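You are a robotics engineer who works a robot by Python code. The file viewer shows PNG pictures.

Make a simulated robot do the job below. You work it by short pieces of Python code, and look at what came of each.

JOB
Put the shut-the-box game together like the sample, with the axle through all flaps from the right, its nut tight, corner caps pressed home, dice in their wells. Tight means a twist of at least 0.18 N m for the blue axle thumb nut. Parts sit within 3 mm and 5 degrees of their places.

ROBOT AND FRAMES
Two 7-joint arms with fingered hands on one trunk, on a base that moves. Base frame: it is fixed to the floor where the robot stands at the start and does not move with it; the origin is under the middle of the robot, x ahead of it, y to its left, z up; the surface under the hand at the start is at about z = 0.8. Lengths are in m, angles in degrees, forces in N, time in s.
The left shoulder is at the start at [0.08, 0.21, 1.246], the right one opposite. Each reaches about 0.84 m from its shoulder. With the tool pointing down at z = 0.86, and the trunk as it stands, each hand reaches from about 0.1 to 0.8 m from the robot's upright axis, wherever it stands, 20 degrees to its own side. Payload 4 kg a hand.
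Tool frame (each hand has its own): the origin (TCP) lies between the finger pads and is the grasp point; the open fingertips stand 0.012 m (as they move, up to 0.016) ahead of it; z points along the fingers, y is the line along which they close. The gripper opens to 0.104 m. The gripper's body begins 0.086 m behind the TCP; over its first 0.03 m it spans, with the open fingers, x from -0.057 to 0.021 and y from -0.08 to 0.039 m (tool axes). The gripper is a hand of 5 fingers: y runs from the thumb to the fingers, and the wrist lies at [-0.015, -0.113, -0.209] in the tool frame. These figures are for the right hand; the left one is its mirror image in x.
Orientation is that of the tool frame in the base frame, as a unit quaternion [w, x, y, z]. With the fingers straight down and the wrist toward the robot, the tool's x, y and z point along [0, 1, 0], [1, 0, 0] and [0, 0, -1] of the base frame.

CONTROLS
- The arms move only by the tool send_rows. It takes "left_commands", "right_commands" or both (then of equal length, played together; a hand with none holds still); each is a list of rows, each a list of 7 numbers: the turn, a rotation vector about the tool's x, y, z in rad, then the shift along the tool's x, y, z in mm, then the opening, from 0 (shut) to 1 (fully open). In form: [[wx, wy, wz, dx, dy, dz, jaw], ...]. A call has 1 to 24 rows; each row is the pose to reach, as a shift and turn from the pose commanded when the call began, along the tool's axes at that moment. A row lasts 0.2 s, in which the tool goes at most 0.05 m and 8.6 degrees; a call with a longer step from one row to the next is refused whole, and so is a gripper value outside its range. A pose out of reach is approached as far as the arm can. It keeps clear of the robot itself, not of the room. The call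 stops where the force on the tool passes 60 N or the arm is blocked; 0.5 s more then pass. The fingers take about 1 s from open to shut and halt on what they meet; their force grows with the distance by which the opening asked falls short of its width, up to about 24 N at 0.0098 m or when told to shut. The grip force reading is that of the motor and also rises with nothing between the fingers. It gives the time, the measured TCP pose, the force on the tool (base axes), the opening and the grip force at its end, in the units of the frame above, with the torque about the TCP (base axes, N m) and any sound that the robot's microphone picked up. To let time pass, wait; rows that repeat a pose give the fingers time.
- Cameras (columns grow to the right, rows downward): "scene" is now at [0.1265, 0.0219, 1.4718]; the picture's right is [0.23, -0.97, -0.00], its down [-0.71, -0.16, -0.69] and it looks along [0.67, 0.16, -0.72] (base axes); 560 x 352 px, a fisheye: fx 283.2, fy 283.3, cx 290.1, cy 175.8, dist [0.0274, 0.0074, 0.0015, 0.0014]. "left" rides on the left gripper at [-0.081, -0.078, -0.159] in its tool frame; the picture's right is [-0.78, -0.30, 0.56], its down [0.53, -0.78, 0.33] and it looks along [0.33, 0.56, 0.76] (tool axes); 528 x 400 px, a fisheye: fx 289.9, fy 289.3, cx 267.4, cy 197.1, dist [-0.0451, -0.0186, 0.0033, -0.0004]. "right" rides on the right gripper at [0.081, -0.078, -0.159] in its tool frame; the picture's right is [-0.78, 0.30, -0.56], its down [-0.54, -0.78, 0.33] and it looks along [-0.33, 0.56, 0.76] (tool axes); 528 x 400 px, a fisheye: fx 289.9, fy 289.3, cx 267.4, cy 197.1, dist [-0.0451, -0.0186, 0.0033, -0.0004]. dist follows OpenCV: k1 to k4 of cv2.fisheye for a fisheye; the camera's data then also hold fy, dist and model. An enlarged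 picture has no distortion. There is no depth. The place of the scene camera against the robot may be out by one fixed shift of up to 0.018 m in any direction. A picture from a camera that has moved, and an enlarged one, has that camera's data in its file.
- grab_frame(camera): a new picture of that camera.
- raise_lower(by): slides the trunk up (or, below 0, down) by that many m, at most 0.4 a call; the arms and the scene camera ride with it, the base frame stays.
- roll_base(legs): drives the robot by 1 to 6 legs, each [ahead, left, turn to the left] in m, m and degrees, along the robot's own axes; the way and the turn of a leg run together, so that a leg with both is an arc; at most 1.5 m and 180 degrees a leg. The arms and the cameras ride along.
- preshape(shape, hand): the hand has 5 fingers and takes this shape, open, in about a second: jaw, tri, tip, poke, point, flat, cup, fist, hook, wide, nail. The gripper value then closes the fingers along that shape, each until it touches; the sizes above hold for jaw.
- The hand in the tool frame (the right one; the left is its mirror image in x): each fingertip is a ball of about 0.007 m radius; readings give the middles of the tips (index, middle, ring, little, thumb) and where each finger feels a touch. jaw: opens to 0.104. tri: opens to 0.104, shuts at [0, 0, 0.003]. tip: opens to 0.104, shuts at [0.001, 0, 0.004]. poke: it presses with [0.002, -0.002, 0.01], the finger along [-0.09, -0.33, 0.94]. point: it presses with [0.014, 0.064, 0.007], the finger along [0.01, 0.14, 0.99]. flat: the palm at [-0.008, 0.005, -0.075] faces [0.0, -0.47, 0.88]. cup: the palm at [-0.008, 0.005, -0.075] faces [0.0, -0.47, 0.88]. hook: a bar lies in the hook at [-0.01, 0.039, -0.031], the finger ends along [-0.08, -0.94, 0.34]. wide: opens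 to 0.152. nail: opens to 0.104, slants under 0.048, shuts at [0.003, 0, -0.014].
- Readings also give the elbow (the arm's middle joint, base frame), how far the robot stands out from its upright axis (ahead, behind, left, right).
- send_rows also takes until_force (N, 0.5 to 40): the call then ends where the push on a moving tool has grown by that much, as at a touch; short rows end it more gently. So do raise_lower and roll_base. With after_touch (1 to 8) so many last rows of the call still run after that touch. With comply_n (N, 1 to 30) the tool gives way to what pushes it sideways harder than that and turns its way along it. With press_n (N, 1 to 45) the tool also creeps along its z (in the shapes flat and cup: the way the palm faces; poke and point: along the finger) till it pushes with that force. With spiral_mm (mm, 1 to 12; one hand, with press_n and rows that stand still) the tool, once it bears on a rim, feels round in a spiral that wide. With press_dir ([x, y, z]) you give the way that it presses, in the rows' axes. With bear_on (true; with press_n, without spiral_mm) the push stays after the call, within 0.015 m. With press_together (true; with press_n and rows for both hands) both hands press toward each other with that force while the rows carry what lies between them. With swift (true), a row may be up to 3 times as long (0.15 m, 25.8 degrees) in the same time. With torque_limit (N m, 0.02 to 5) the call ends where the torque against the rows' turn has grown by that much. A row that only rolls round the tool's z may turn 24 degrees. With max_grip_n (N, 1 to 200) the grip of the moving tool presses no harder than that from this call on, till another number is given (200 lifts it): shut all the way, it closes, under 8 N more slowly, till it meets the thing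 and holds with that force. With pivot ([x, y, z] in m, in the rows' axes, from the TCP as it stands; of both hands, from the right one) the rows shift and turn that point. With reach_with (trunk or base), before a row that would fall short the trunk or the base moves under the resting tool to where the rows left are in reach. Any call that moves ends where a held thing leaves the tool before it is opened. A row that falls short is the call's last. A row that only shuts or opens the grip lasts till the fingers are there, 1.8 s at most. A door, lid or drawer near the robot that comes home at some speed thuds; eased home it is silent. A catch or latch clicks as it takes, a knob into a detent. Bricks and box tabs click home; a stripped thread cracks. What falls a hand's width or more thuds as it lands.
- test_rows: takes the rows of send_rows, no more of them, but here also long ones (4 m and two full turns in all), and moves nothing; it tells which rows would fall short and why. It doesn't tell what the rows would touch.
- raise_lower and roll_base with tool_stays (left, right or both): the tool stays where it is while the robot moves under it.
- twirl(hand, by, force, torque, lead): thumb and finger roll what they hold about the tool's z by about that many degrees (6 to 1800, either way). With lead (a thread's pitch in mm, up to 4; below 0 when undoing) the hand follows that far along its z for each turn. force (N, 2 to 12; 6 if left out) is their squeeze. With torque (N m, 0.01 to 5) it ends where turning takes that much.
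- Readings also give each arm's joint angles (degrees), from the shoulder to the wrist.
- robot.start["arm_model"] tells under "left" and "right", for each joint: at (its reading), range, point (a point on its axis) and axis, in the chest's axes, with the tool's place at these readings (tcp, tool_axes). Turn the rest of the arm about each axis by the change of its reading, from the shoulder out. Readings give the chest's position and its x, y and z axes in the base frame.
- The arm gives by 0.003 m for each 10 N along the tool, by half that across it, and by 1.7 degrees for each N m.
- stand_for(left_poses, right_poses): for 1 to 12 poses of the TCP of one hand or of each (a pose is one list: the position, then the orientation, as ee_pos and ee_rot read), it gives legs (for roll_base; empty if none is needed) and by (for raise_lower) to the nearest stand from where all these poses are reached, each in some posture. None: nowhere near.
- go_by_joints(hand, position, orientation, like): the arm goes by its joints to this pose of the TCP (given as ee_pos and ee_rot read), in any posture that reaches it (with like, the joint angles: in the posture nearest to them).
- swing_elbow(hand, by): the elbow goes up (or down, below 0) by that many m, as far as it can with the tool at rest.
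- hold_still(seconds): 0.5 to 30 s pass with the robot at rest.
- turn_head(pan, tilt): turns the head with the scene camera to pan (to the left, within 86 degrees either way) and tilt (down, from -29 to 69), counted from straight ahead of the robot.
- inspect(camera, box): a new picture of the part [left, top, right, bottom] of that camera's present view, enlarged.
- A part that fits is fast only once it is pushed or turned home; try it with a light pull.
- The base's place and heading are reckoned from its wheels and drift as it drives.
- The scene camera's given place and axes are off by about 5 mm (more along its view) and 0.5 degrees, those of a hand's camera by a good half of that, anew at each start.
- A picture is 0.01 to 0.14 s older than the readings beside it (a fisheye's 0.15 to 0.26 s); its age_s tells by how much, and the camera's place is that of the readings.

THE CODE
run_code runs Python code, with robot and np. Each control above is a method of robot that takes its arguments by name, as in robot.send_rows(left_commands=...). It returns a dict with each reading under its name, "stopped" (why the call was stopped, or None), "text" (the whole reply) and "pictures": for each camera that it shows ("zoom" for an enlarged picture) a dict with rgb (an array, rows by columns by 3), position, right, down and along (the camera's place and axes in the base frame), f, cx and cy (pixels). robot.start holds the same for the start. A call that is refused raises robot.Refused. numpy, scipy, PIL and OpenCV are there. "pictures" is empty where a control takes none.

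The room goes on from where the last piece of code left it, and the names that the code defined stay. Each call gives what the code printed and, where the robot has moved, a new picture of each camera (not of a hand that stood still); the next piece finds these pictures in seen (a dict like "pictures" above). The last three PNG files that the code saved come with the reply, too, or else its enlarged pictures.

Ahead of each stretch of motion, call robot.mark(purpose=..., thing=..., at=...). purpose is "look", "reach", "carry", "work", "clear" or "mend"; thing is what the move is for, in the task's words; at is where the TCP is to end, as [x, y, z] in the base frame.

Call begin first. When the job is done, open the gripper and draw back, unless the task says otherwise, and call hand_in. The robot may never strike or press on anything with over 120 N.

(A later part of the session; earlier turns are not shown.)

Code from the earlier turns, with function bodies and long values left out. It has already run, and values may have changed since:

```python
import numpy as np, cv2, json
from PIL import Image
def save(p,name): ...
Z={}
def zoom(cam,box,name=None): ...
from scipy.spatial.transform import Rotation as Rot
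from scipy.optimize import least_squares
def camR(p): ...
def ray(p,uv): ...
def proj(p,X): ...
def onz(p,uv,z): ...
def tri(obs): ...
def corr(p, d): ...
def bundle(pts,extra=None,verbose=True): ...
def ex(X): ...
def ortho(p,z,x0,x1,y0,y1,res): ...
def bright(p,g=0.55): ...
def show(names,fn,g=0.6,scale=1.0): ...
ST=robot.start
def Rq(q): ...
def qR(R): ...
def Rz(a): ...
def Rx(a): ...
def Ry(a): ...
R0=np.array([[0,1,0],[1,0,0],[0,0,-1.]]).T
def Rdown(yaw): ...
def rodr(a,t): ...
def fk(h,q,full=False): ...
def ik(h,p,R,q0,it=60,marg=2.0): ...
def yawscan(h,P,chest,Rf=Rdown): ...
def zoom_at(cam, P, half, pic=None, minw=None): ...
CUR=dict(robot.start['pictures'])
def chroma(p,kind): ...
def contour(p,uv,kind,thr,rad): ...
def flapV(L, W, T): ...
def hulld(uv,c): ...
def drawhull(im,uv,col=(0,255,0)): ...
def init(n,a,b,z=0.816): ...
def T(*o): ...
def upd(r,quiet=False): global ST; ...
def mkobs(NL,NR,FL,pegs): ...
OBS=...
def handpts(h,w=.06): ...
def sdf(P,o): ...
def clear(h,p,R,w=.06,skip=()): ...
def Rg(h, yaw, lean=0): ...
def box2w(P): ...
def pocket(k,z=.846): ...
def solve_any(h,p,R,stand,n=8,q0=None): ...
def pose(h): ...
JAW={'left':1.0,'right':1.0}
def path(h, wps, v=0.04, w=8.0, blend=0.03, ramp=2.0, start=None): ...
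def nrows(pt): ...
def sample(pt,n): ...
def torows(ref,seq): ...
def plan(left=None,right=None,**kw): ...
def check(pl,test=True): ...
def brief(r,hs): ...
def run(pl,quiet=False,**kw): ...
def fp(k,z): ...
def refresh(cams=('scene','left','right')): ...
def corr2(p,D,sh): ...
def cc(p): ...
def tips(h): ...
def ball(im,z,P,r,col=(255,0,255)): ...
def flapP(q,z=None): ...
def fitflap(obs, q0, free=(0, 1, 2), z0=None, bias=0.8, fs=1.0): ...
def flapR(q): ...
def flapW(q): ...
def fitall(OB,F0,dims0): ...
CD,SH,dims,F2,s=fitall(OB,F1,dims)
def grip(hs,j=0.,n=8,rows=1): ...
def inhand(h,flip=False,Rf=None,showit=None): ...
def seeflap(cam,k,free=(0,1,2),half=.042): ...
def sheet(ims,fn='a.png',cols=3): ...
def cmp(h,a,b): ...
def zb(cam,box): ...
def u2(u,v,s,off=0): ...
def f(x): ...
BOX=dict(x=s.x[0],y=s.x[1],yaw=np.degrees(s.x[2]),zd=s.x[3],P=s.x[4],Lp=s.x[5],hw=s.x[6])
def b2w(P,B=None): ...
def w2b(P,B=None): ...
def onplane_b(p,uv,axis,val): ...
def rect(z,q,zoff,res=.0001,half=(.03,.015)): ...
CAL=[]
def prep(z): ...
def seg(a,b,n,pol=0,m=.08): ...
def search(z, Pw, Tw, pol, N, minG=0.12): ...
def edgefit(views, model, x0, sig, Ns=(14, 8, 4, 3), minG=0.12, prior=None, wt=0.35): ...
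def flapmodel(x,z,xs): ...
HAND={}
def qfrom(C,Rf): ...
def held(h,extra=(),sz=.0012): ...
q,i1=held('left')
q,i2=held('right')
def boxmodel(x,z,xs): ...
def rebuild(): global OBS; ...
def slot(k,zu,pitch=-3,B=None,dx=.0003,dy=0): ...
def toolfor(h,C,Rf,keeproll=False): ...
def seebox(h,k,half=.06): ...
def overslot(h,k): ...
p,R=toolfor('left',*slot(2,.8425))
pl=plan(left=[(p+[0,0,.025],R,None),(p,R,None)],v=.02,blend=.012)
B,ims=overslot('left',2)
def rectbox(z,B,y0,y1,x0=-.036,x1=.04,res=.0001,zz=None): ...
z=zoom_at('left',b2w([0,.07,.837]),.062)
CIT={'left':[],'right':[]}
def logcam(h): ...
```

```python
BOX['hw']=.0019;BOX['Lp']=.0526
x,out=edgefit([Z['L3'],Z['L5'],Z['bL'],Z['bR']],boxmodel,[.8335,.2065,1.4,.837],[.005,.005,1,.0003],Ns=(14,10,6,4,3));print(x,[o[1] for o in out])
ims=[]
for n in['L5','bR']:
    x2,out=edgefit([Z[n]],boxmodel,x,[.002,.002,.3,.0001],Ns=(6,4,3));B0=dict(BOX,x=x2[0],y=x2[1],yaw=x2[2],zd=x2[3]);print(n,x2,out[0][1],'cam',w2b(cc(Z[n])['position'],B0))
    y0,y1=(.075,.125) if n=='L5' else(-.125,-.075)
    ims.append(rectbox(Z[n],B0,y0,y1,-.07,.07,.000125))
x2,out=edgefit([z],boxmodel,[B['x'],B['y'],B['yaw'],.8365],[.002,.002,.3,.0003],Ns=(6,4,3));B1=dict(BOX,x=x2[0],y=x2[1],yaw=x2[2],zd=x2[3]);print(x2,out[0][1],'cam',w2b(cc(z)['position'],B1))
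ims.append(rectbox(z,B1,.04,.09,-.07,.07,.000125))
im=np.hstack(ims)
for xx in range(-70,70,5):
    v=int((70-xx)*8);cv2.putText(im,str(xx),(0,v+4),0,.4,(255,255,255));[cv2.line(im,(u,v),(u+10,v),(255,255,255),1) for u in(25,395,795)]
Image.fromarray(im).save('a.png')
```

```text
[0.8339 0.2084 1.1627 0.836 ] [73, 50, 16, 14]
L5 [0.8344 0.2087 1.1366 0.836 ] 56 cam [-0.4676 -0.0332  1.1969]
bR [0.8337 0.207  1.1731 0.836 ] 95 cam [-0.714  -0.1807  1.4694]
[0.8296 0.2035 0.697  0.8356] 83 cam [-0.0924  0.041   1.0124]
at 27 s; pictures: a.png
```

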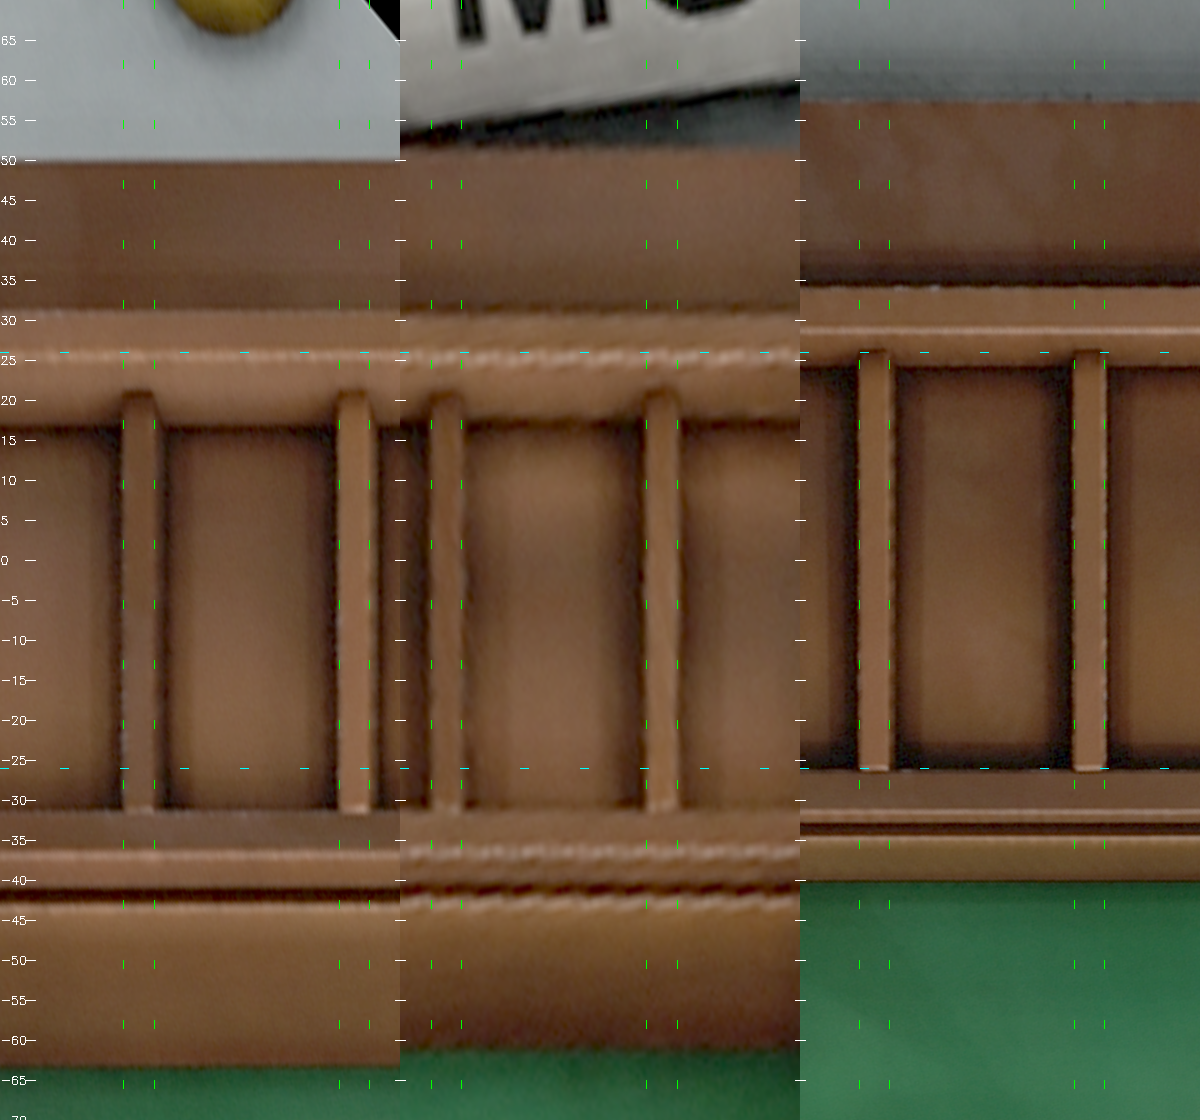

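```python
BOX['zd']=.8362
def lower(h,k,B,zu,pitch=-3,dx=.0006,dy=0,force=2.5,v=.003):
    p,R=toolfor(h,*slot(k,B['zd']+zu,pitch,B,dx,dy));p0,_=pose(h)
    pl=plan(**{h:[(np.r_[p[:2],p0[2]-.35*(p0[2]-p[2])],R,None),(p,R,None)]},v=v,blend=.001,ramp=1)
    return run(pl,until_force=force)
B,ims=overslot('left',2)
r=lower('left',2,B,-.0022)
B,ims=overslot('left',2);sheet(ims)
```

```text
left held [ 0.8268  0.3252  0.6192  0.8419 -2.9038 -0.2487] in tool [-3.3 -1.9  7.3] n [78]
left box [0.8274 0.2035 0.7227 0.8354] n 61
   flap vs pocket mm [1.02 0.57 6.46] yaw -0.1 pitch -2.9 roll -0.2
left t 28.4 pos [0.8268, 0.3283, 0.8504] F [-0.4, 0.2, 0.7] w 0.0458 g 7.8 elbow [0.4304, 0.2429, 0.9491] q [12.2, -7.1, 1.8, 113.2, 12.6, -67.3, -19.5]
STOPPED: stopped in row 4 (left hand): the force on the tool changed by as much as was asked; the commanded pose now lies on the row's line, as far along as the tool got
{'left_touch': [[-0.0003, 0.025, 0.0046], None, None, None, [-0.0004, -0.0265, 0.0028]], 'right_touch': [[-0.0001, 0.0252, 0.0047], None, None, None, [-0.0008, -0.0261, 0.0029]], "left joints allow a turn about the tool's z of": [220.0, -100.0], 'stopped in row 4 (left hand)': "the force on the tool changed by as much as was asked; the commanded pose now lies on the row's line, as far along as the tool got"}
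  err mm [-1.   0.4  1.8] deg [ 0.16  0.18 -0.26]
left held [ 0.8273  0.3245  0.4857  0.8355 -2.1979 -0.6891] in tool [-3.9 -0.1  7.1] n [76]
left box [0.828  0.2032 0.7776 0.8354] n 49
   flap vs pocket mm [0.93 0.1  0.09] yaw -0.29 pitch -2.2 roll -0.7
at 28 s; pictures: scene, left, a.png
```

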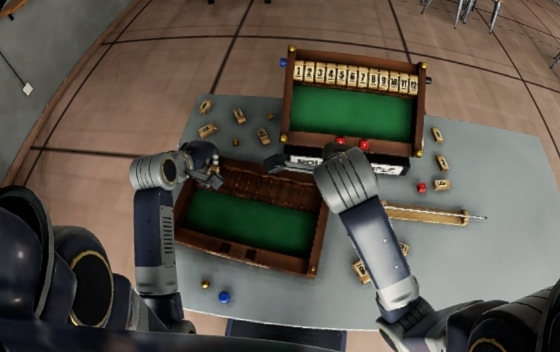

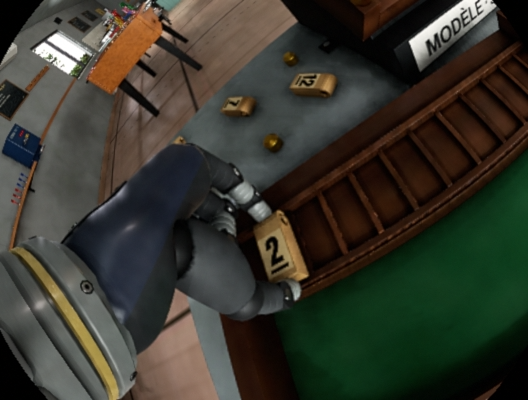

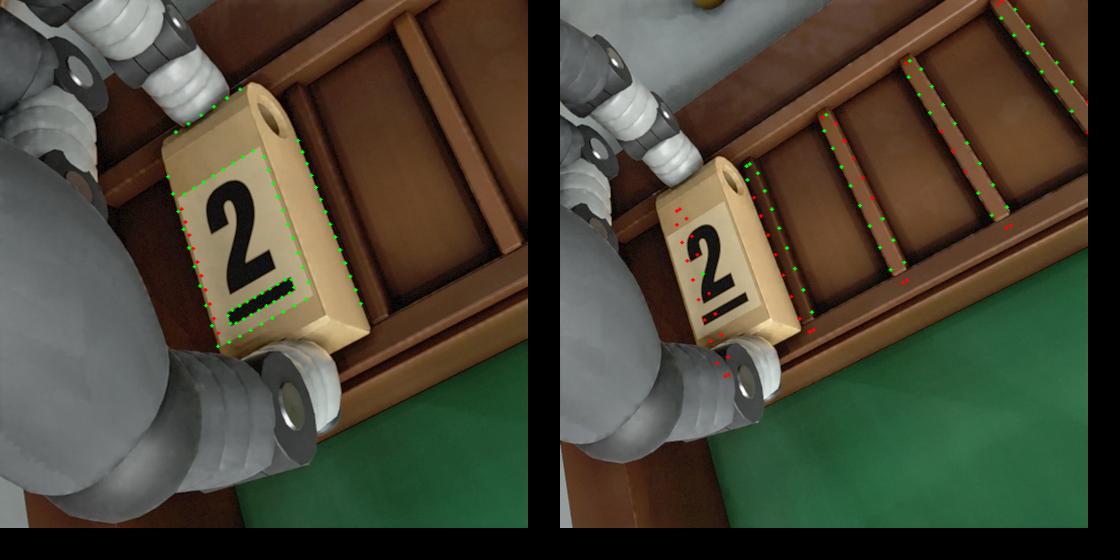

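```python
_BM={}
def boxpts(front):
    if front in _BM:return _BM[front]
    E=[];l=.0263;w_=BOX['hw'];P=BOX['P']
    for j in range(1,12):
        y=(6-j)*P;E+=seg((-l,y-w_,0),(l,y-w_,0),8,1,.12)+seg((l,y+w_,0),(-l,y+w_,0),8,1,.12)
    for k in range(1,13):
        y=(6.5-k)*P;a,b=y-.009,y+.009
        if front:E+=seg((-l,a,0),(-l,b,0),4,1)+seg((l,b,-.003),(l,a,-.003),4,1)+seg((.0323,a,.0027),(.0323,b,.0027),4,1)
        else:E+=seg((l+.0002,b,.0027),(l+.0002,a,.0027),4,1)+seg((-l,a,-.003),(-l,b,-.003),4,1)
    _BM[front]=(np.array([e[0] for e in E]),np.array([e[1] for e in E]),np.array([e[2] for e in E]));return _BM[front]
FILLED=set()
def boxmodel(x,z,xs):
    Bs=dict(BOX,x=xs[0],y=xs[1],yaw=xs[2]);c=w2b(z['position'],Bs);P,T_,pol=boxpts(c[0]<0)
    key=(tuple(xs),tuple(sorted(FILLED)),z.get('hold'))
    if z.get('_k')!=key:
        uv=proj(cc(z),b2w(P+[0,0,xs[3]],Bs));m=(uv>0).all(1)&(uv<560).all(1)
        occ=[flapW(np.r_[b2w([0,(6.5-k)*BOX['P'],0],Bs)[:2],xs[2],xs[3]-.003,0,0]) for k in FILLED]
        if z.get('hold') is not None:occ.append(flapW(np.array(z['hold'])))
        for V in occ:m&=hulld(proj(cc(z),V),uv)>4
        z['_k']=key;z['_m']=m
    m=z['_m'];return b2w(P[m]+[0,0,x[3]],dict(BOX,x=x[0],y=x[1],yaw=x[2])),T_[m]@Rz(x[2]).T,pol[m]
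def edgescore(z,model,x):
    P,T_,pol=model(x,z,x);m,n,ok=search(z,P,T_,pol,2,.2);return ok.sum()
def fitbox(zs,sz=.0005,rng=.003):
    x0=np.array([BOX['x'],BOX['y'],BOX['yaw'],BOX['zd']]);best=x0.copy()
    for ax in(0,1,0):
        c=[]
        for d in np.arange(-rng,rng+1e-9,.0004):
            x=best.copy();x[ax]=x0[ax]+d;sc=0
            for z in zs:
                P,T_,pol=boxmodel(x,z,x0);q=cc(z);uv=proj(q,P);t=proj(q,P+T_*1e-4)-uv;t/=np.linalg.norm(t,axis=1)[:,None];n=np.c_[t[:,1],-t[:,0]]*2
                g=prep(z).mean(2);f_=lambda u:cv2.remap(g,u[None,:,0].astype(np.float32),u[None,:,1].astype(np.float32),cv2.INTER_LINEAR,borderMode=cv2.BORDER_REPLICATE)[0]
                sc+=np.clip((f_(uv+n)-f_(uv-n))*pol,-1,2.5).sum()
            c.append((sc,x[ax]))
        best[ax]=max(c)[1]
    x,out=edgefit(zs,boxmodel,best,[.003,.003,.25,sz],Ns=(5,4,3),prior=x0)
    return dict(BOX,x=x[0],y=x[1],yaw=x[2],zd=x[3]),out
def seebox(h,k,half=.06,hold=None):
    sd=np.sign((CUR[h]['position']-b2w([0,(6.5-k)*BOX['P'],0]))@Rz(BOX['yaw'])[:,1])
    z=zoom_at(h,b2w([0,(6.5-k+sd*.8)*BOX['P'],.837]),half);z['hold']=None if hold is None else tuple(hold)
    B,out=fitbox([z]);print(h,'box',np.array([B[k_] for k_ in('x','y','yaw','zd')]),'n',out[0][1]);return B,out[0][0]
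def overslot(h,k):
    refresh([h]);q,i1=held(h);B,i2=seebox(h,k,hold=q);c=w2b([q[0],q[1],q[3]],B)-[0,(6.5-k)*B['P'],B['zd']]
    print('   flap vs pocket mm',np.round(c*1000,2),'yaw',round((q[2]-B['yaw']+180)%360-180,2),'pitch',round(q[4],1),'roll',round(q[5],1))
    return B,i1+[i2]
BOX['x']=.828
B,ims=overslot('left',2)
for n in['pR1','pL1','pS1','pS2']:
    B_,out=fitbox([Z[n]]);print(n,np.array([B_[k_] for k_ in('x','y','yaw','zd')]),out[0][1]);ims.append(out[0][0])
sheet(ims)
```

```text
left held [ 0.8271  0.3244  0.506   0.8355 -2.2045 -0.7239] in tool [-4.  -0.2  7. ] n [75]
left box [0.8303 0.2033 0.7885 0.8354] n 87
   flap vs pocket mm [-1.49  0.02  0.12] yaw -0.28 pitch -2.2 roll -0.7
pR1 [0.827  0.2049 0.7164 0.8367] 61
pL1 [0.8266 0.204  0.8193 0.8367] 75
pS1 [0.8264 0.2038 0.8256 0.8367] 122
pS2 [0.8264 0.2035 0.6899 0.8367] 141
at 28 s; pictures: a.png
```

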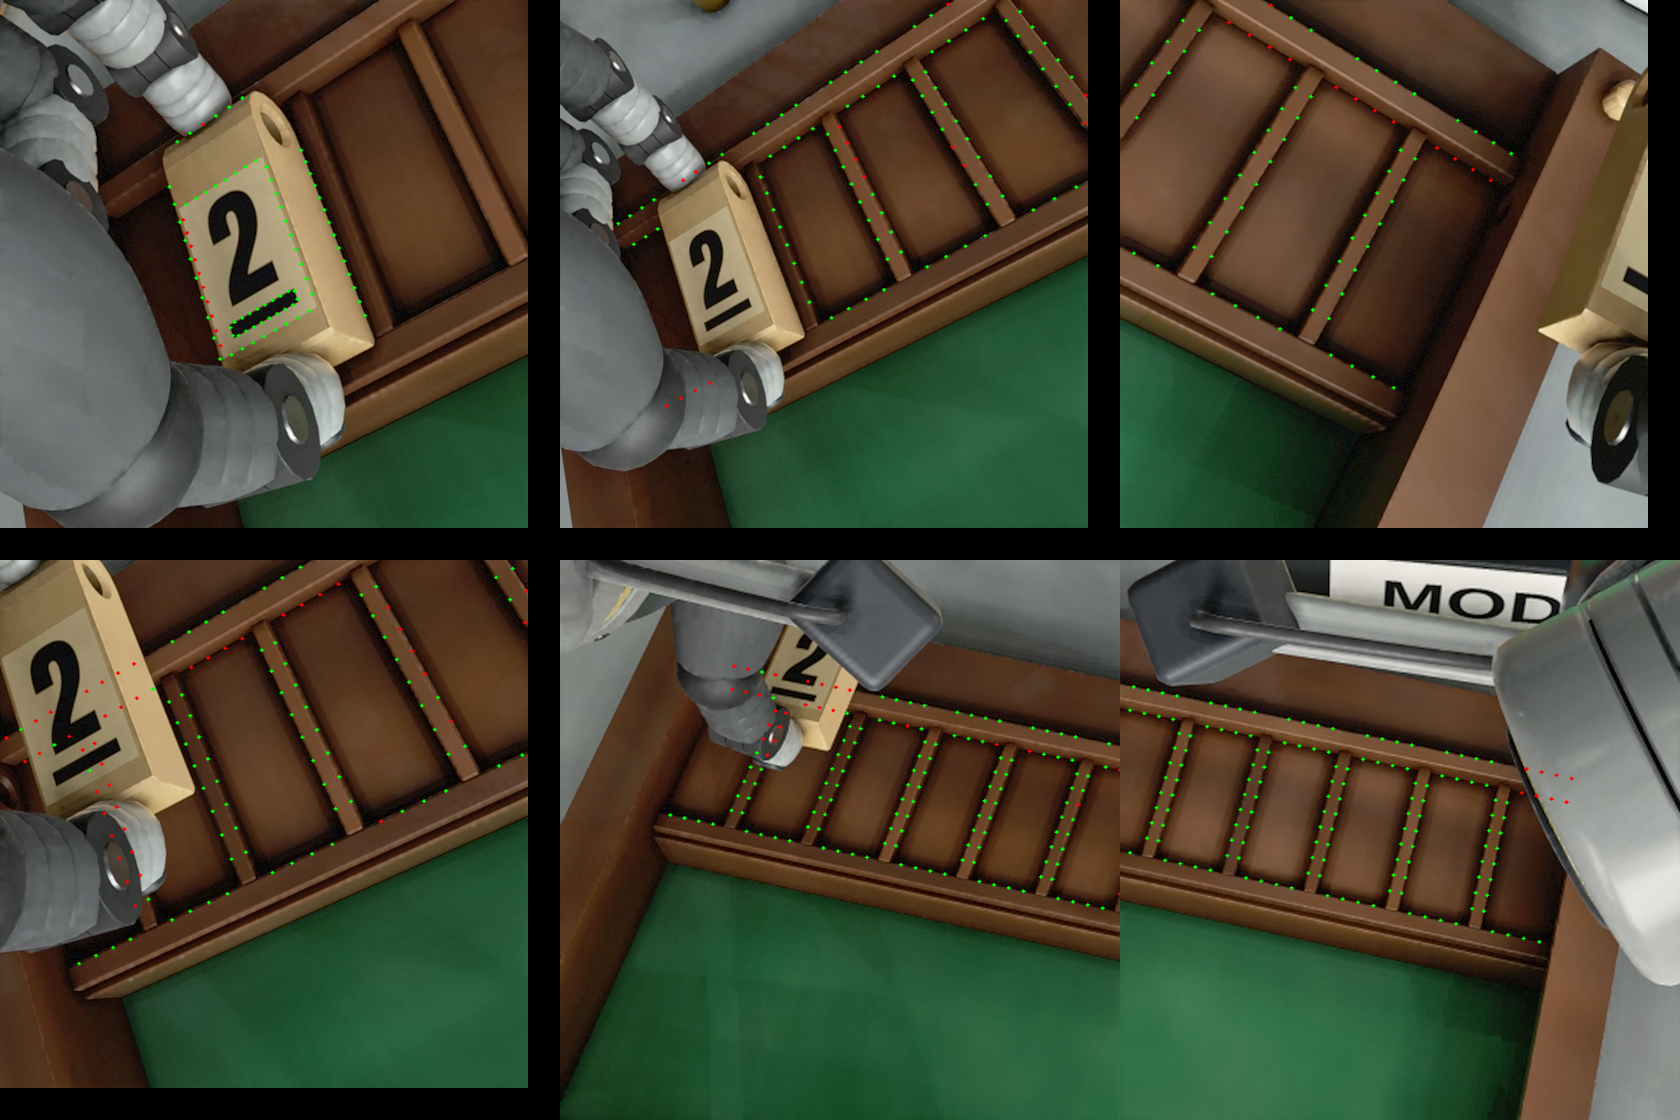

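```python
p,R=toolfor('left',*slot(2,B['zd']-.0022,-2.5,B,.0006,0));p0,_=pose('left')
pl=plan(left=[(np.r_[p[:2],p0[2]+.0006],R,None),(p,R,None)],v=.002,blend=.0005,ramp=1);r=run(pl,until_force=3)
B,ims=overslot('left',2)
refresh(['scene']);z=zoom_at('scene',b2w([0,.04,.837]),.08);B_,out=fitbox([z]);print(np.array([B_[k_] for k_ in('x','y','yaw','zd')]),out[0][1]);sheet(ims+[out[0][0]])
```

```text
left t 29.4 pos [0.8287, 0.3276, 0.8497] F [-1.2, 0.1, 1.6] w 0.0457 g 8.4 elbow [0.4269, 0.244, 0.9509] q [11.8, -7.5, 1.3, 113.0, 11.4, -65.8, -18.5]
{'left_touch': [[-0.0001, 0.0248, 0.0047], None, None, None, [0.0, -0.0264, 0.0029]], 'right_touch': [[0.0005, 0.0255, 0.0045], None, None, None, [-0.0012, -0.0266, 0.0031]], "left joints allow a turn about the tool's z of": [220.0, -100.0]}
  err mm [-0.1 -0.6  1.6] deg [-0.01 -0.12  0.19]
left held [ 0.8274  0.3244  0.3626  0.8342 -2.186  -3.5209] in tool [-3.4 -1.9  7.5] n [76]
left box [0.8286 0.204  0.7453 0.8346] n 83
   flap vs pocket mm [ 0.36 -0.79 -0.43] yaw -0.38 pitch -2.2 roll -3.5
[0.83   0.2038 0.7455 0.8362] 204
at 29 s; pictures: scene, a.png
```

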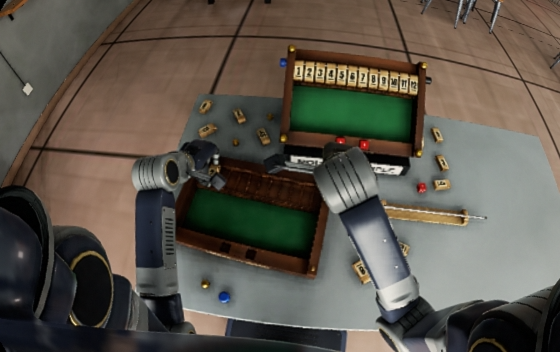

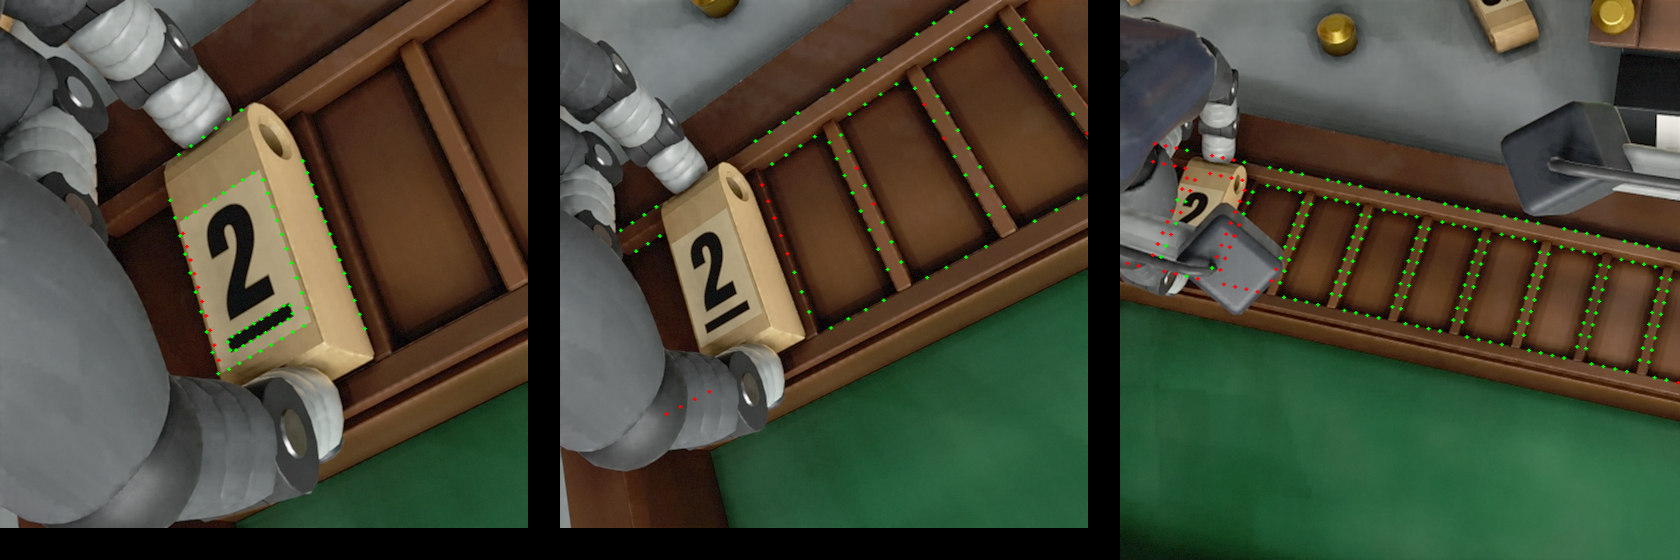

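```python
BOX.update(x=.8295,y=.2038,yaw=.75,zd=.836)
def nudge(h,d,rv=(0,0,0),n=2,j=None,**kw):
    p,R=pose(h);j=JAW[h] if j is None else j;j0=JAW[h]
    seq=[(p+np.array(d)*t,Rot.from_rotvec(np.radians(rv)*t).as_matrix()@R,j0+(j-j0)*t) for t in np.arange(1,n+1)/n]
    return run({h:seq},**kw)
r=nudge('left',[0,.0011,0],(0,0,.3))
B,ims=overslot('left',2);sheet(ims)
```

```text
left t 30.1 pos [0.8301, 0.3281, 0.8508] F [-2.6, -1.8, 6.4] w 0.042 g 8.4 elbow [0.4269, 0.244, 0.9509] q [11.9, -7.4, 1.5, 113.0, 11.8, -65.5, -18.8]
{'left_touch': [[-0.0009, 0.0242, 0.006], None, None, None, [0.0002, -0.0252, 0.0043]], 'right_touch': [[0.0001, 0.0248, 0.0053], None, None, None, [-0.0011, -0.0262, 0.0031]], "left joints allow a turn about the tool's z of": [220.0, -100.0]}
  err mm [ 1.4 -0.6  1.1] deg [-0.08 -0.41 -0.15]
left held [  0.8268   0.3239  -2.5448   0.8364  -2.7661 -12.7213] in tool [-4.2 -3.9  6.2] n [41]
left box [0.8312 0.2045 0.7217 0.8355] n 93
   flap vs pocket mm [-2.85 -1.74  0.85] yaw -3.27 pitch -2.8 roll -12.7
at 30 s; pictures: scene, left, a.png
```

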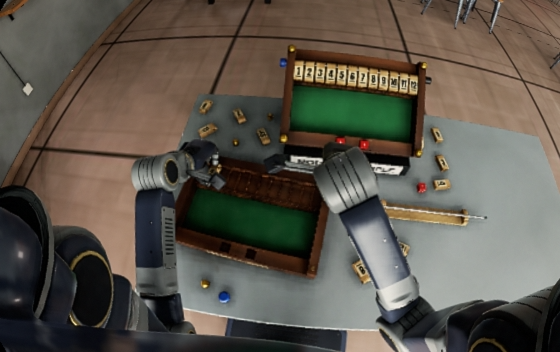

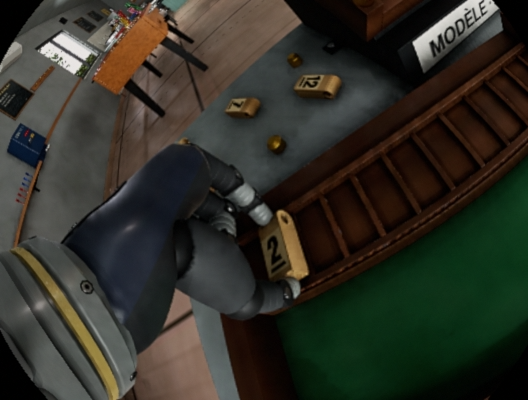

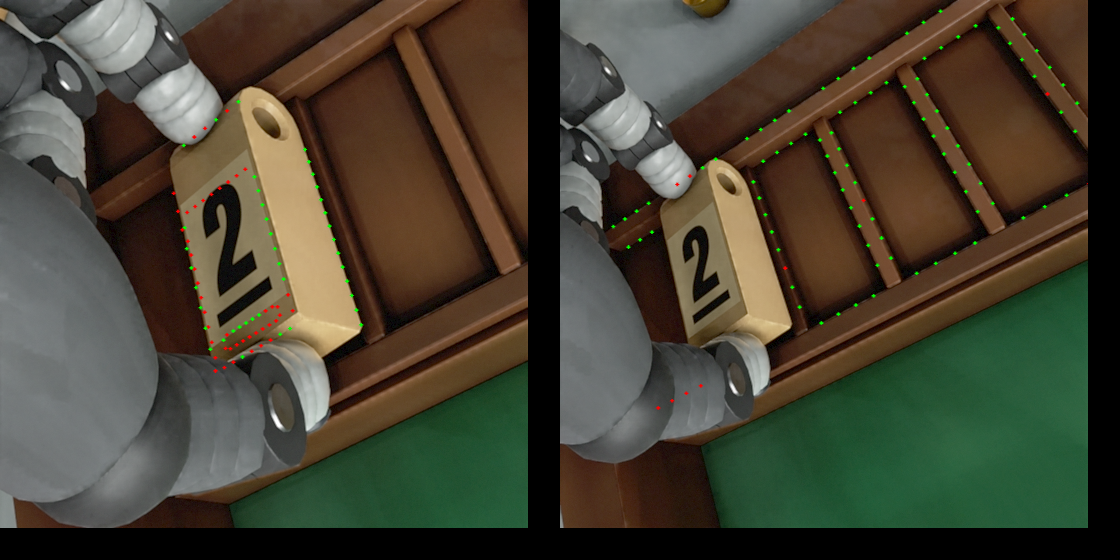

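```python
def multifit(zs,q0,rolls=(-20,-10,0,10,20),sig=[.003,.003,4,.002,4,8],offs=((0,0),)):
    best=None
    for ro in rolls:
        for o in offs:
            q=np.array(q0,float);q[5]+=ro;q[:2]+=o;x,out=edgefit(zs,flapmodel,q,sig,Ns=(14,10,6,4,3));n=sum(o_[1] for o_ in out)
            if best is None or n>best[0]:best=(n,x,out)
    return best
z=zoom_at('left',slot(2,.833)[0],.045);C=slot(2,.834,B=B)[0]
n,q,out=multifit([z],[C[0],C[1],.7,.834,0,-15],rolls=(-8,0,5),offs=((0,0),(.002,0),(0,.002)))
print(n,q,(w2b([q[0],q[1],q[3]],B)-[0,4.5*B['P'],B['zd']])*1000)
V=w2b(flapW(q),B)-[0,4.5*B['P'],B['zd']];print(np.round(V[:6]*1000,1))
sheet([out[0][0]])
```

```text
74 [  0.8304   0.3244   0.471    0.8352   3.9417 -12.4975] [ 0.7487 -1.2741 -0.3283]
[[-25.5 -13.6   4. ]
 [-25.7   7.9  -0.7]
 [-24.4 -10.3  19.3]
 [-24.7  11.3  14.6]
 [ 18.3 -13.8   1. ]
 [ 18.1   7.7  -3.8]]
at 30 s; pictures: a.png
```

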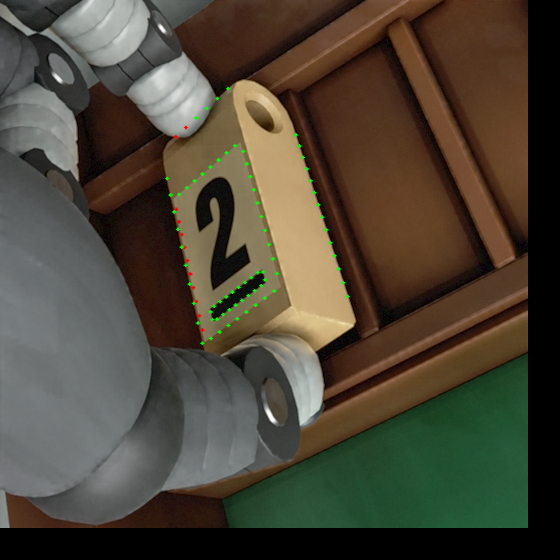

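```python
robot.mark(purpose='mend',thing='flap 2, lying with one edge on a divider',at=[0.83,0.305,0.85])
p,R=pose('left')
r=run({'left':[(p,R,.47),(p+[0,0,.002],R,.58),(p+[0,0,.010],R,.6),(p+[0,0,.017],R,.6)]})
def seated(h,k,pr=True,rolls=(-8,0,8)):
    B,i2=seebox(h,k,hold=np.r_[b2w([0,(6.5-k)*BOX['P'],0])[:2],BOX['yaw'],.834,0,0])
    C=slot(k,B['zd']-.003,B=B)[0];z=zoom_at(h,C,.045)
    n,q,out=multifit([z],[C[0],C[1],B['yaw'],B['zd']-.0025,0,0],rolls=rolls,sig=[.002,.002,3,.0015,3,6])
    c=(w2b([q[0],q[1],q[3]],B)-[0,(6.5-k)*B['P'],B['zd']-.003])*1000
    print('   flap',k,'off its seat mm',np.round(c,2),'yaw',round(q[2]-B['yaw'],1),'pitch',round(q[4],1),'roll',round(q[5],1),'n',n)
    return B,q,[out[0][0],i2]
refresh(['left']);B,q,ims=seated('left',2);sheet(ims)
```

```text
left t 32.2 pos [0.8289, 0.3286, 0.866] F [0.2, -0.7, 0.3] w 0.0645 g 0.0 elbow [0.4357, 0.2453, 0.9491] q [11.9, -6.5, 1.5, 115.4, 11.4, -68.7, -18.0]
{'right_touch': [[-0.0004, 0.0246, 0.0044], None, None, None, [-0.0004, -0.026, 0.0026]], "left joints allow a turn about the tool's z of": [220.0, -100.0]}
  err mm [-1.2  0.5 -1.8] deg [ 0.08  0.08 -0.08]
left box [0.8312 0.2051 0.7142 0.8366] n 88
   flap 2 off its seat mm [ 0.41 -0.69  1.73] yaw -0.8 pitch 0.2 roll -12.2 n 76
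at 32 s; pictures: scene, left, a.png
```

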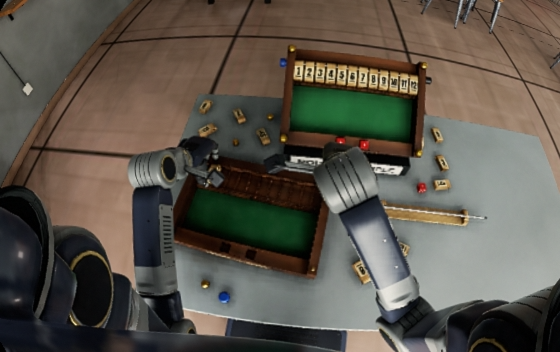

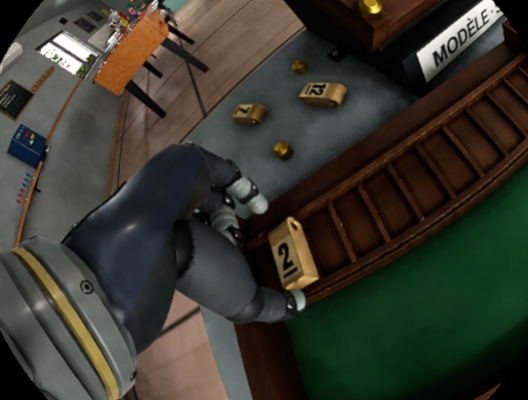

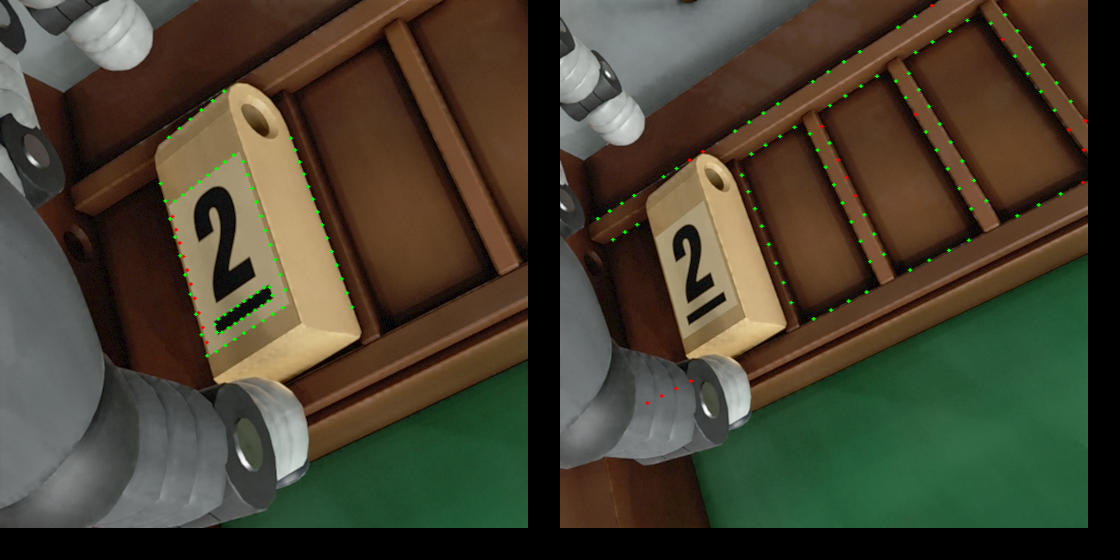

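```python
DH=.004
def eepose(h): return np.array(ST[h+'_ee_pos'],float),Rq(ST[h+'_ee_rot'])
def logcam(h):
    p,R=eepose(h);c=CUR[h];CIT[h].append((R.T@(c['position']-p),R.T@camR(c)))
for h in CIT:
    p0=np.array(robot.start[h+'_ee_pos']);R_=Rq(robot.start[h+'_ee_rot']);c0=robot.start['pictures'][h];CIT[h].append((R_.T@(c0['position']-p0),R_.T@camR(c0)))
refresh();logcam('left');logcam('right')
TC={'left':np.array([-.081,-.078,-.159]),'right':np.array([.081,-.078,-.159])}
def pose(h):
    Rc=Rot.from_matrix(np.array([c[1] for c in CIT[h]])).mean().as_matrix();R=camR(CUR[h])@Rc.T
    return np.array(CUR[h]['position'])-R@TC[h],R
_run=run
def run(pl,quiet=False,**kw):
    r=_run(pl,quiet=True,**kw);refresh(['left','right'])
    for h in pl:logcam(h)
    if not quiet:
        for h in pl:
            p,R=pose(h);print(h,'t',r['clock'],'pos',p,'err',np.round((p-pl[h][-1][0])*1000,1),np.round(np.degrees(Rot.from_matrix(R@pl[h][-1][1].T).as_rotvec()),1),'F',r[h+'_ft_force'],'w',r[h+'_gripper_width'],'g',r[h+'_grasp_force'],'elbow',np.round(r[h+'_elbow'],2),'q',np.round(r[h+'_joint angles']).astype(int))
        if r.get('stopped'):print('STOPPED:',r['stopped'][:150])
        for k in r:
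            if 'sound' in k or 'hear' in k:print(k,r[k])
    return r
for h in CIT:print(h,np.array([c[0] for c in CIT[h]])*1000,pose(h)[0]-eepose(h)[0])
y2=4.5*B['P'];Rp=Rg('left',B['yaw'])
A=b2w([-.003,y2-.024,.868],B);A2=b2w([-.003,y2-.024,.848],B);A3=b2w([-.003,y2-.0158,.848],B)
pl=plan(left=[(b2w([0,y2-.004,.869],B),Rp,.5),(A,Rp,.2),(A2,None,.2)],v=.012,blend=.004);check(pl,False);r=run(pl)
B,q,ims=seated('left',2);print(r['left_fingertips'][0],r['left_fingertips'][4],(w2b(tips('left'),B)-[0,y2,B['zd']])*1000)
z=zoom_at('left',pose('left')[0],.045);im=bright(z).copy()
for P in tips('left'):ball(im,z,P,.007)
sheet(ims+[im])
```

```text
left [[ -82.0781  -80.2267 -159.3855]
 [ -80.6     -78.0529 -159.9798]
 [ -81.6553  -77.6628 -159.4739]] [ 0.0003 -0.0006  0.0005]
right [[  79.3775  -78.2012 -159.5715]
 [  79.0914  -76.9119 -158.7   ]
 [  79.2767  -78.2031 -159.771 ]] [-0.0002 -0.0016  0.0007]
left rows 6 clearance ((32, 'tip', 'wall'), 0)
left t 33.9 pos [0.8271 0.3012 0.847 ] err [ 0.1 -1.1 -1. ] [0.2 0.1 0.3] F [-0.7, 1.0, -0.2] w 0.0211 g 0.0 elbow [0.44 0.25 0.95] q [  9  -6  -1 113   7 -71 -12]
left box [0.8305 0.2031 0.7758 0.8357] n 64
   flap 2 off its seat mm [ 0.64 -0.8   1.27] yaw -2.3 pitch -2.6 roll -12.2 n 23
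[-0.0009, 0.0149, 0.0031] [-0.0012, -0.0164, 0.0022] [[ 12.833  -23.9154   8.1165]
 [-18.4633 -24.3561   9.0837]]
at 34 s; pictures: scene, left, a.png
```

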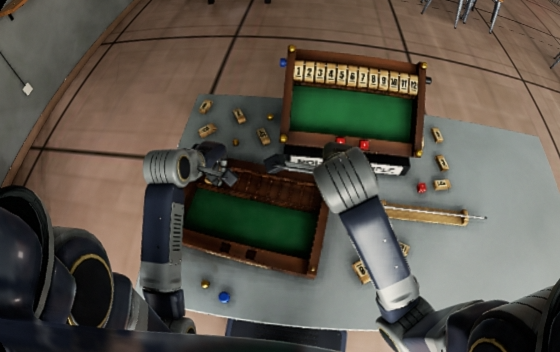

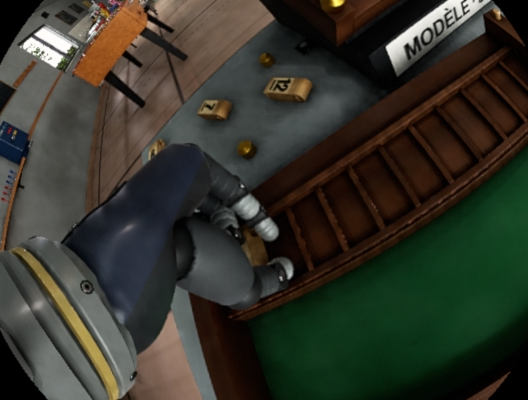

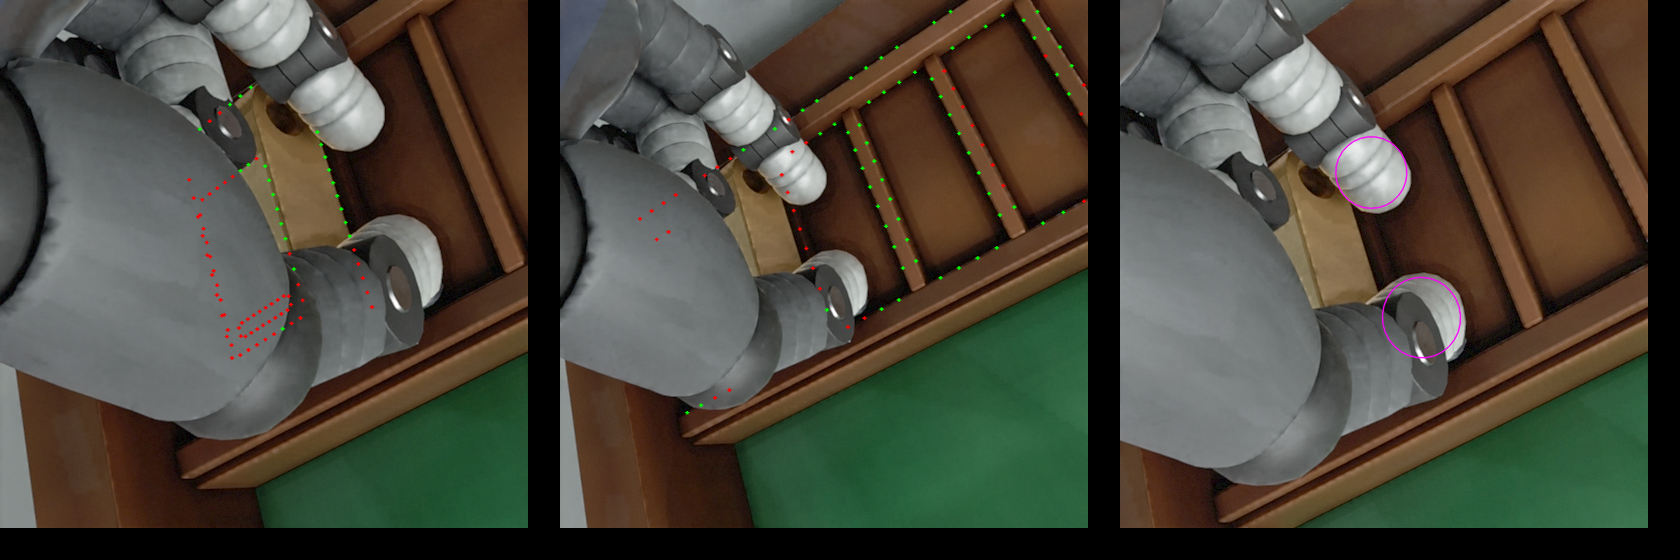

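```python
p,R=pose('left');ey=Rz(B['yaw'])[:,1]
seq=[(p+ey*d*.001+[0,0,dz*.001],R,j) for d,dz,j in[(2.5,0,.2),(5,0,.2),(7,0,.2),(8.2,0,.2),(8.2,0,.2),(5,1,.2),(4,10,.3),(8,24,.5),(16,32,.62)]]
r=run({'left':seq})
B,q,ims=seated('left',2,rolls=(-12,0));sheet(ims)
```

```text
left t 36.2 pos [0.8271 0.3198 0.8787] err [ 0.3  2.6 -0.3] [ 0.  -0.1 -0.1] F [0.9, -0.4, 0.2] w 0.0626 g 0.0 elbow [0.46 0.26 0.95] q [ 11  -2   1 116  10 -79 -15]
left box [0.8308 0.2063 0.709  0.8355] n 97
   flap 2 off its seat mm [0.78 0.94 0.85] yaw -1.3 pitch 0.2 roll -11.4 n 76
at 36 s; pictures: scene, left, a.png
```

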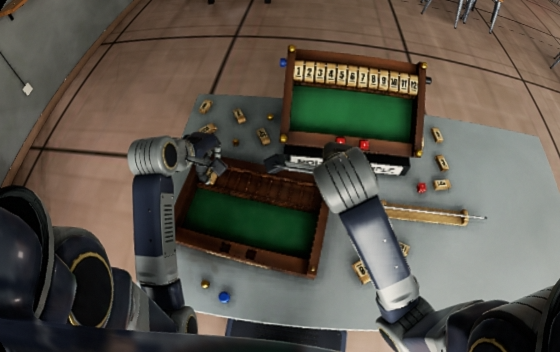

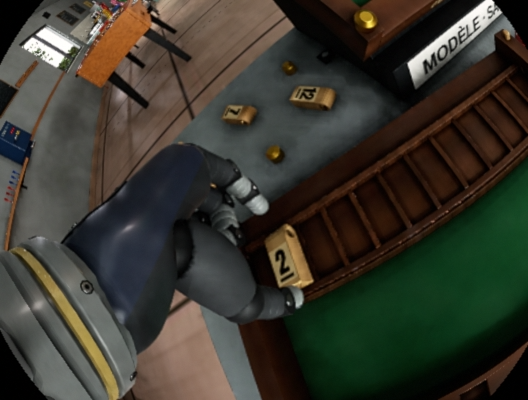

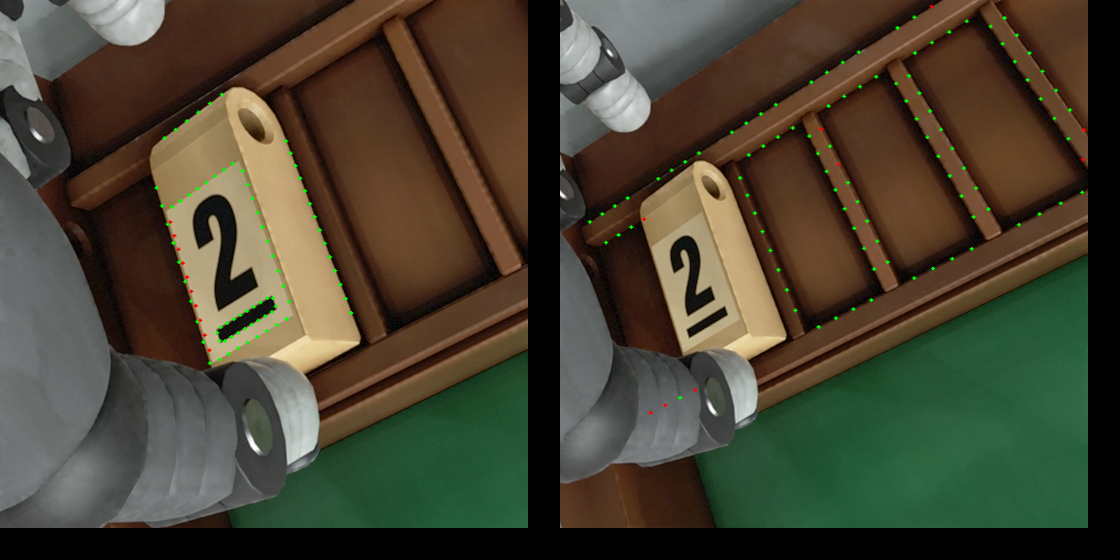

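```python
Rp=Rg('left',B['yaw']+6)
def at_index(yy,zz,B): return b2w([.011,y2+yy,B['zd']+zz],B)-Rp@[-.0005,.015,.0033]
pl=plan(left=[(at_index(-.023,.027,B),Rp,.2),(at_index(-.023,.0075,B),None,.2)],v=.014,blend=.004);r=run(pl)
B,im=seebox('left',2,hold=q);print((w2b(tips('left'),B)-[0,y2,B['zd']])*1000)
p,R=pose('left');ti=w2b(tips('left')[0],B)-[0,y2,B['zd']];D=(-.0148-ti[1])*1000
seq=[(p+ey*d*.001+[0,0,dz*.001],R,j) for d,dz,j in[(D*.35,0,.2),(D*.65,0,.2),(D*.88,0,.2),(D,0,.2),(D,0,.2),(D-2,0,.2),(D-5,1,.2),(D-5,10,.3),(D,24,.5),(D+8,32,.62)]]
r=run({'left':seq})
B,q,ims=seated('left',2,rolls=(-12,0));sheet(ims)
```

```text
left t 37.8 pos [0.8247 0.3018 0.8444] err [-1.  -1.5 -2. ] [-0.3  0.3 -0.3] F [0.0, 0.1, 0.2] w 0.0218 g 0.1 elbow [0.44 0.25 0.95] q [  8  -6  -2 113   3 -70  -5]
left box [0.8304 0.2044 0.8043 0.8348] n 69
[[ 13.0041 -23.628    5.6845]
 [-22.6941 -25.3409   6.8819]]
left t 40.3 pos [0.8233 0.3172 0.8776] err [-1.1 -1.4  1.3] [ 0. -0. -0.] F [-0.8, -1.4, 0.5] w 0.0616 g 0.1 elbow [0.45 0.25 0.95] q [ 10  -3   0 117   5 -78  -8]
left box [0.8297 0.2046 0.7204 0.8354] n 91
   flap 2 off its seat mm [ 0.9   1.56 -1.19] yaw 0.8 pitch 0.4 roll 3.8 n 73
at 40 s; pictures: scene, left, a.png
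```

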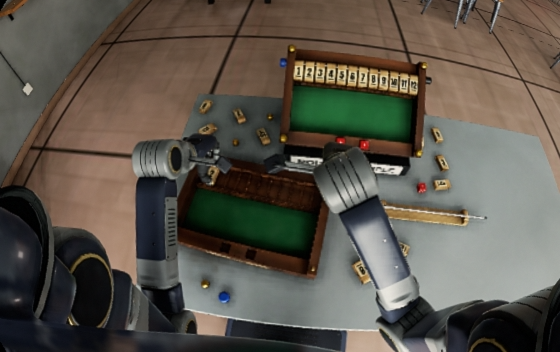

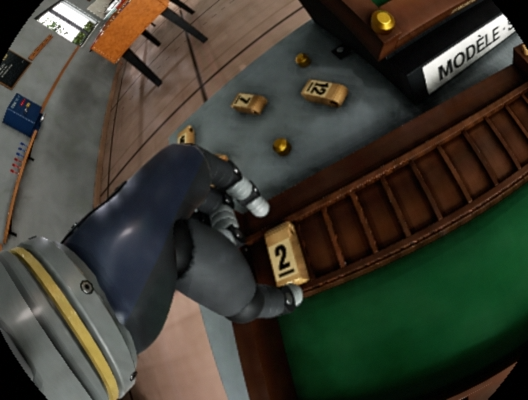

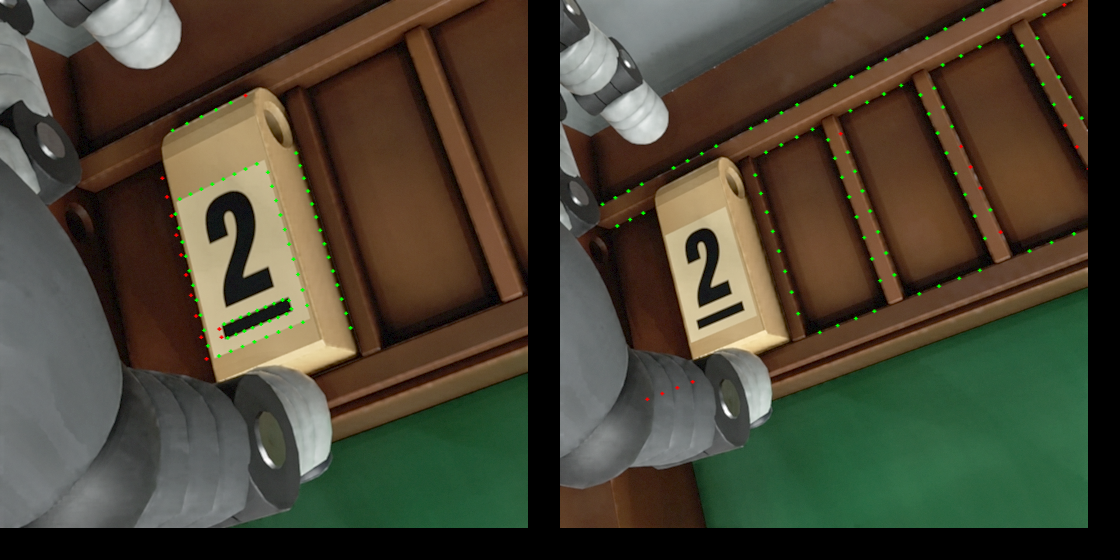

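```python
def seated(h,k,rolls=(-11,0,11)):
    B,i2=seebox(h,k,hold=np.r_[b2w([0,(6.5-k)*BOX['P'],0])[:2],BOX['yaw'],.833,0,0])
    C=slot(k,B['zd']-DH,B=B)[0];z=zoom_at(h,C,.045)
    n,q,out=multifit([z],[C[0],C[1],B['yaw'],B['zd']-DH+.001,0,0],rolls=rolls,sig=[.002,.002,3,.0015,3,6])
    c=(w2b([q[0],q[1],q[3]],B)-[0,(6.5-k)*B['P'],B['zd']-DH])*1000
    print('   flap',k,'off its seat mm',np.round(c,2),'yaw',round(q[2]-B['yaw'],1),'pitch',round(q[4],1),'roll',round(q[5],1),'n',n)
    return B,q,[out[0][0],i2]
B,q,ims=seated('left',2);refresh()
zs=zoom_at('scene',slot(2,.833)[0],.04);zr=zoom_at('right',slot(2,.833)[0],.04);sheet([ims[0],bright(zs),bright(zr)])
```

```text
left box [0.8297 0.2046 0.7215 0.8354] n 92
   flap 2 off its seat mm [ 0.98  1.62 -0.34] yaw 0.7 pitch 0.4 roll 3.8 n 72
at 40 s; pictures: a.png
```

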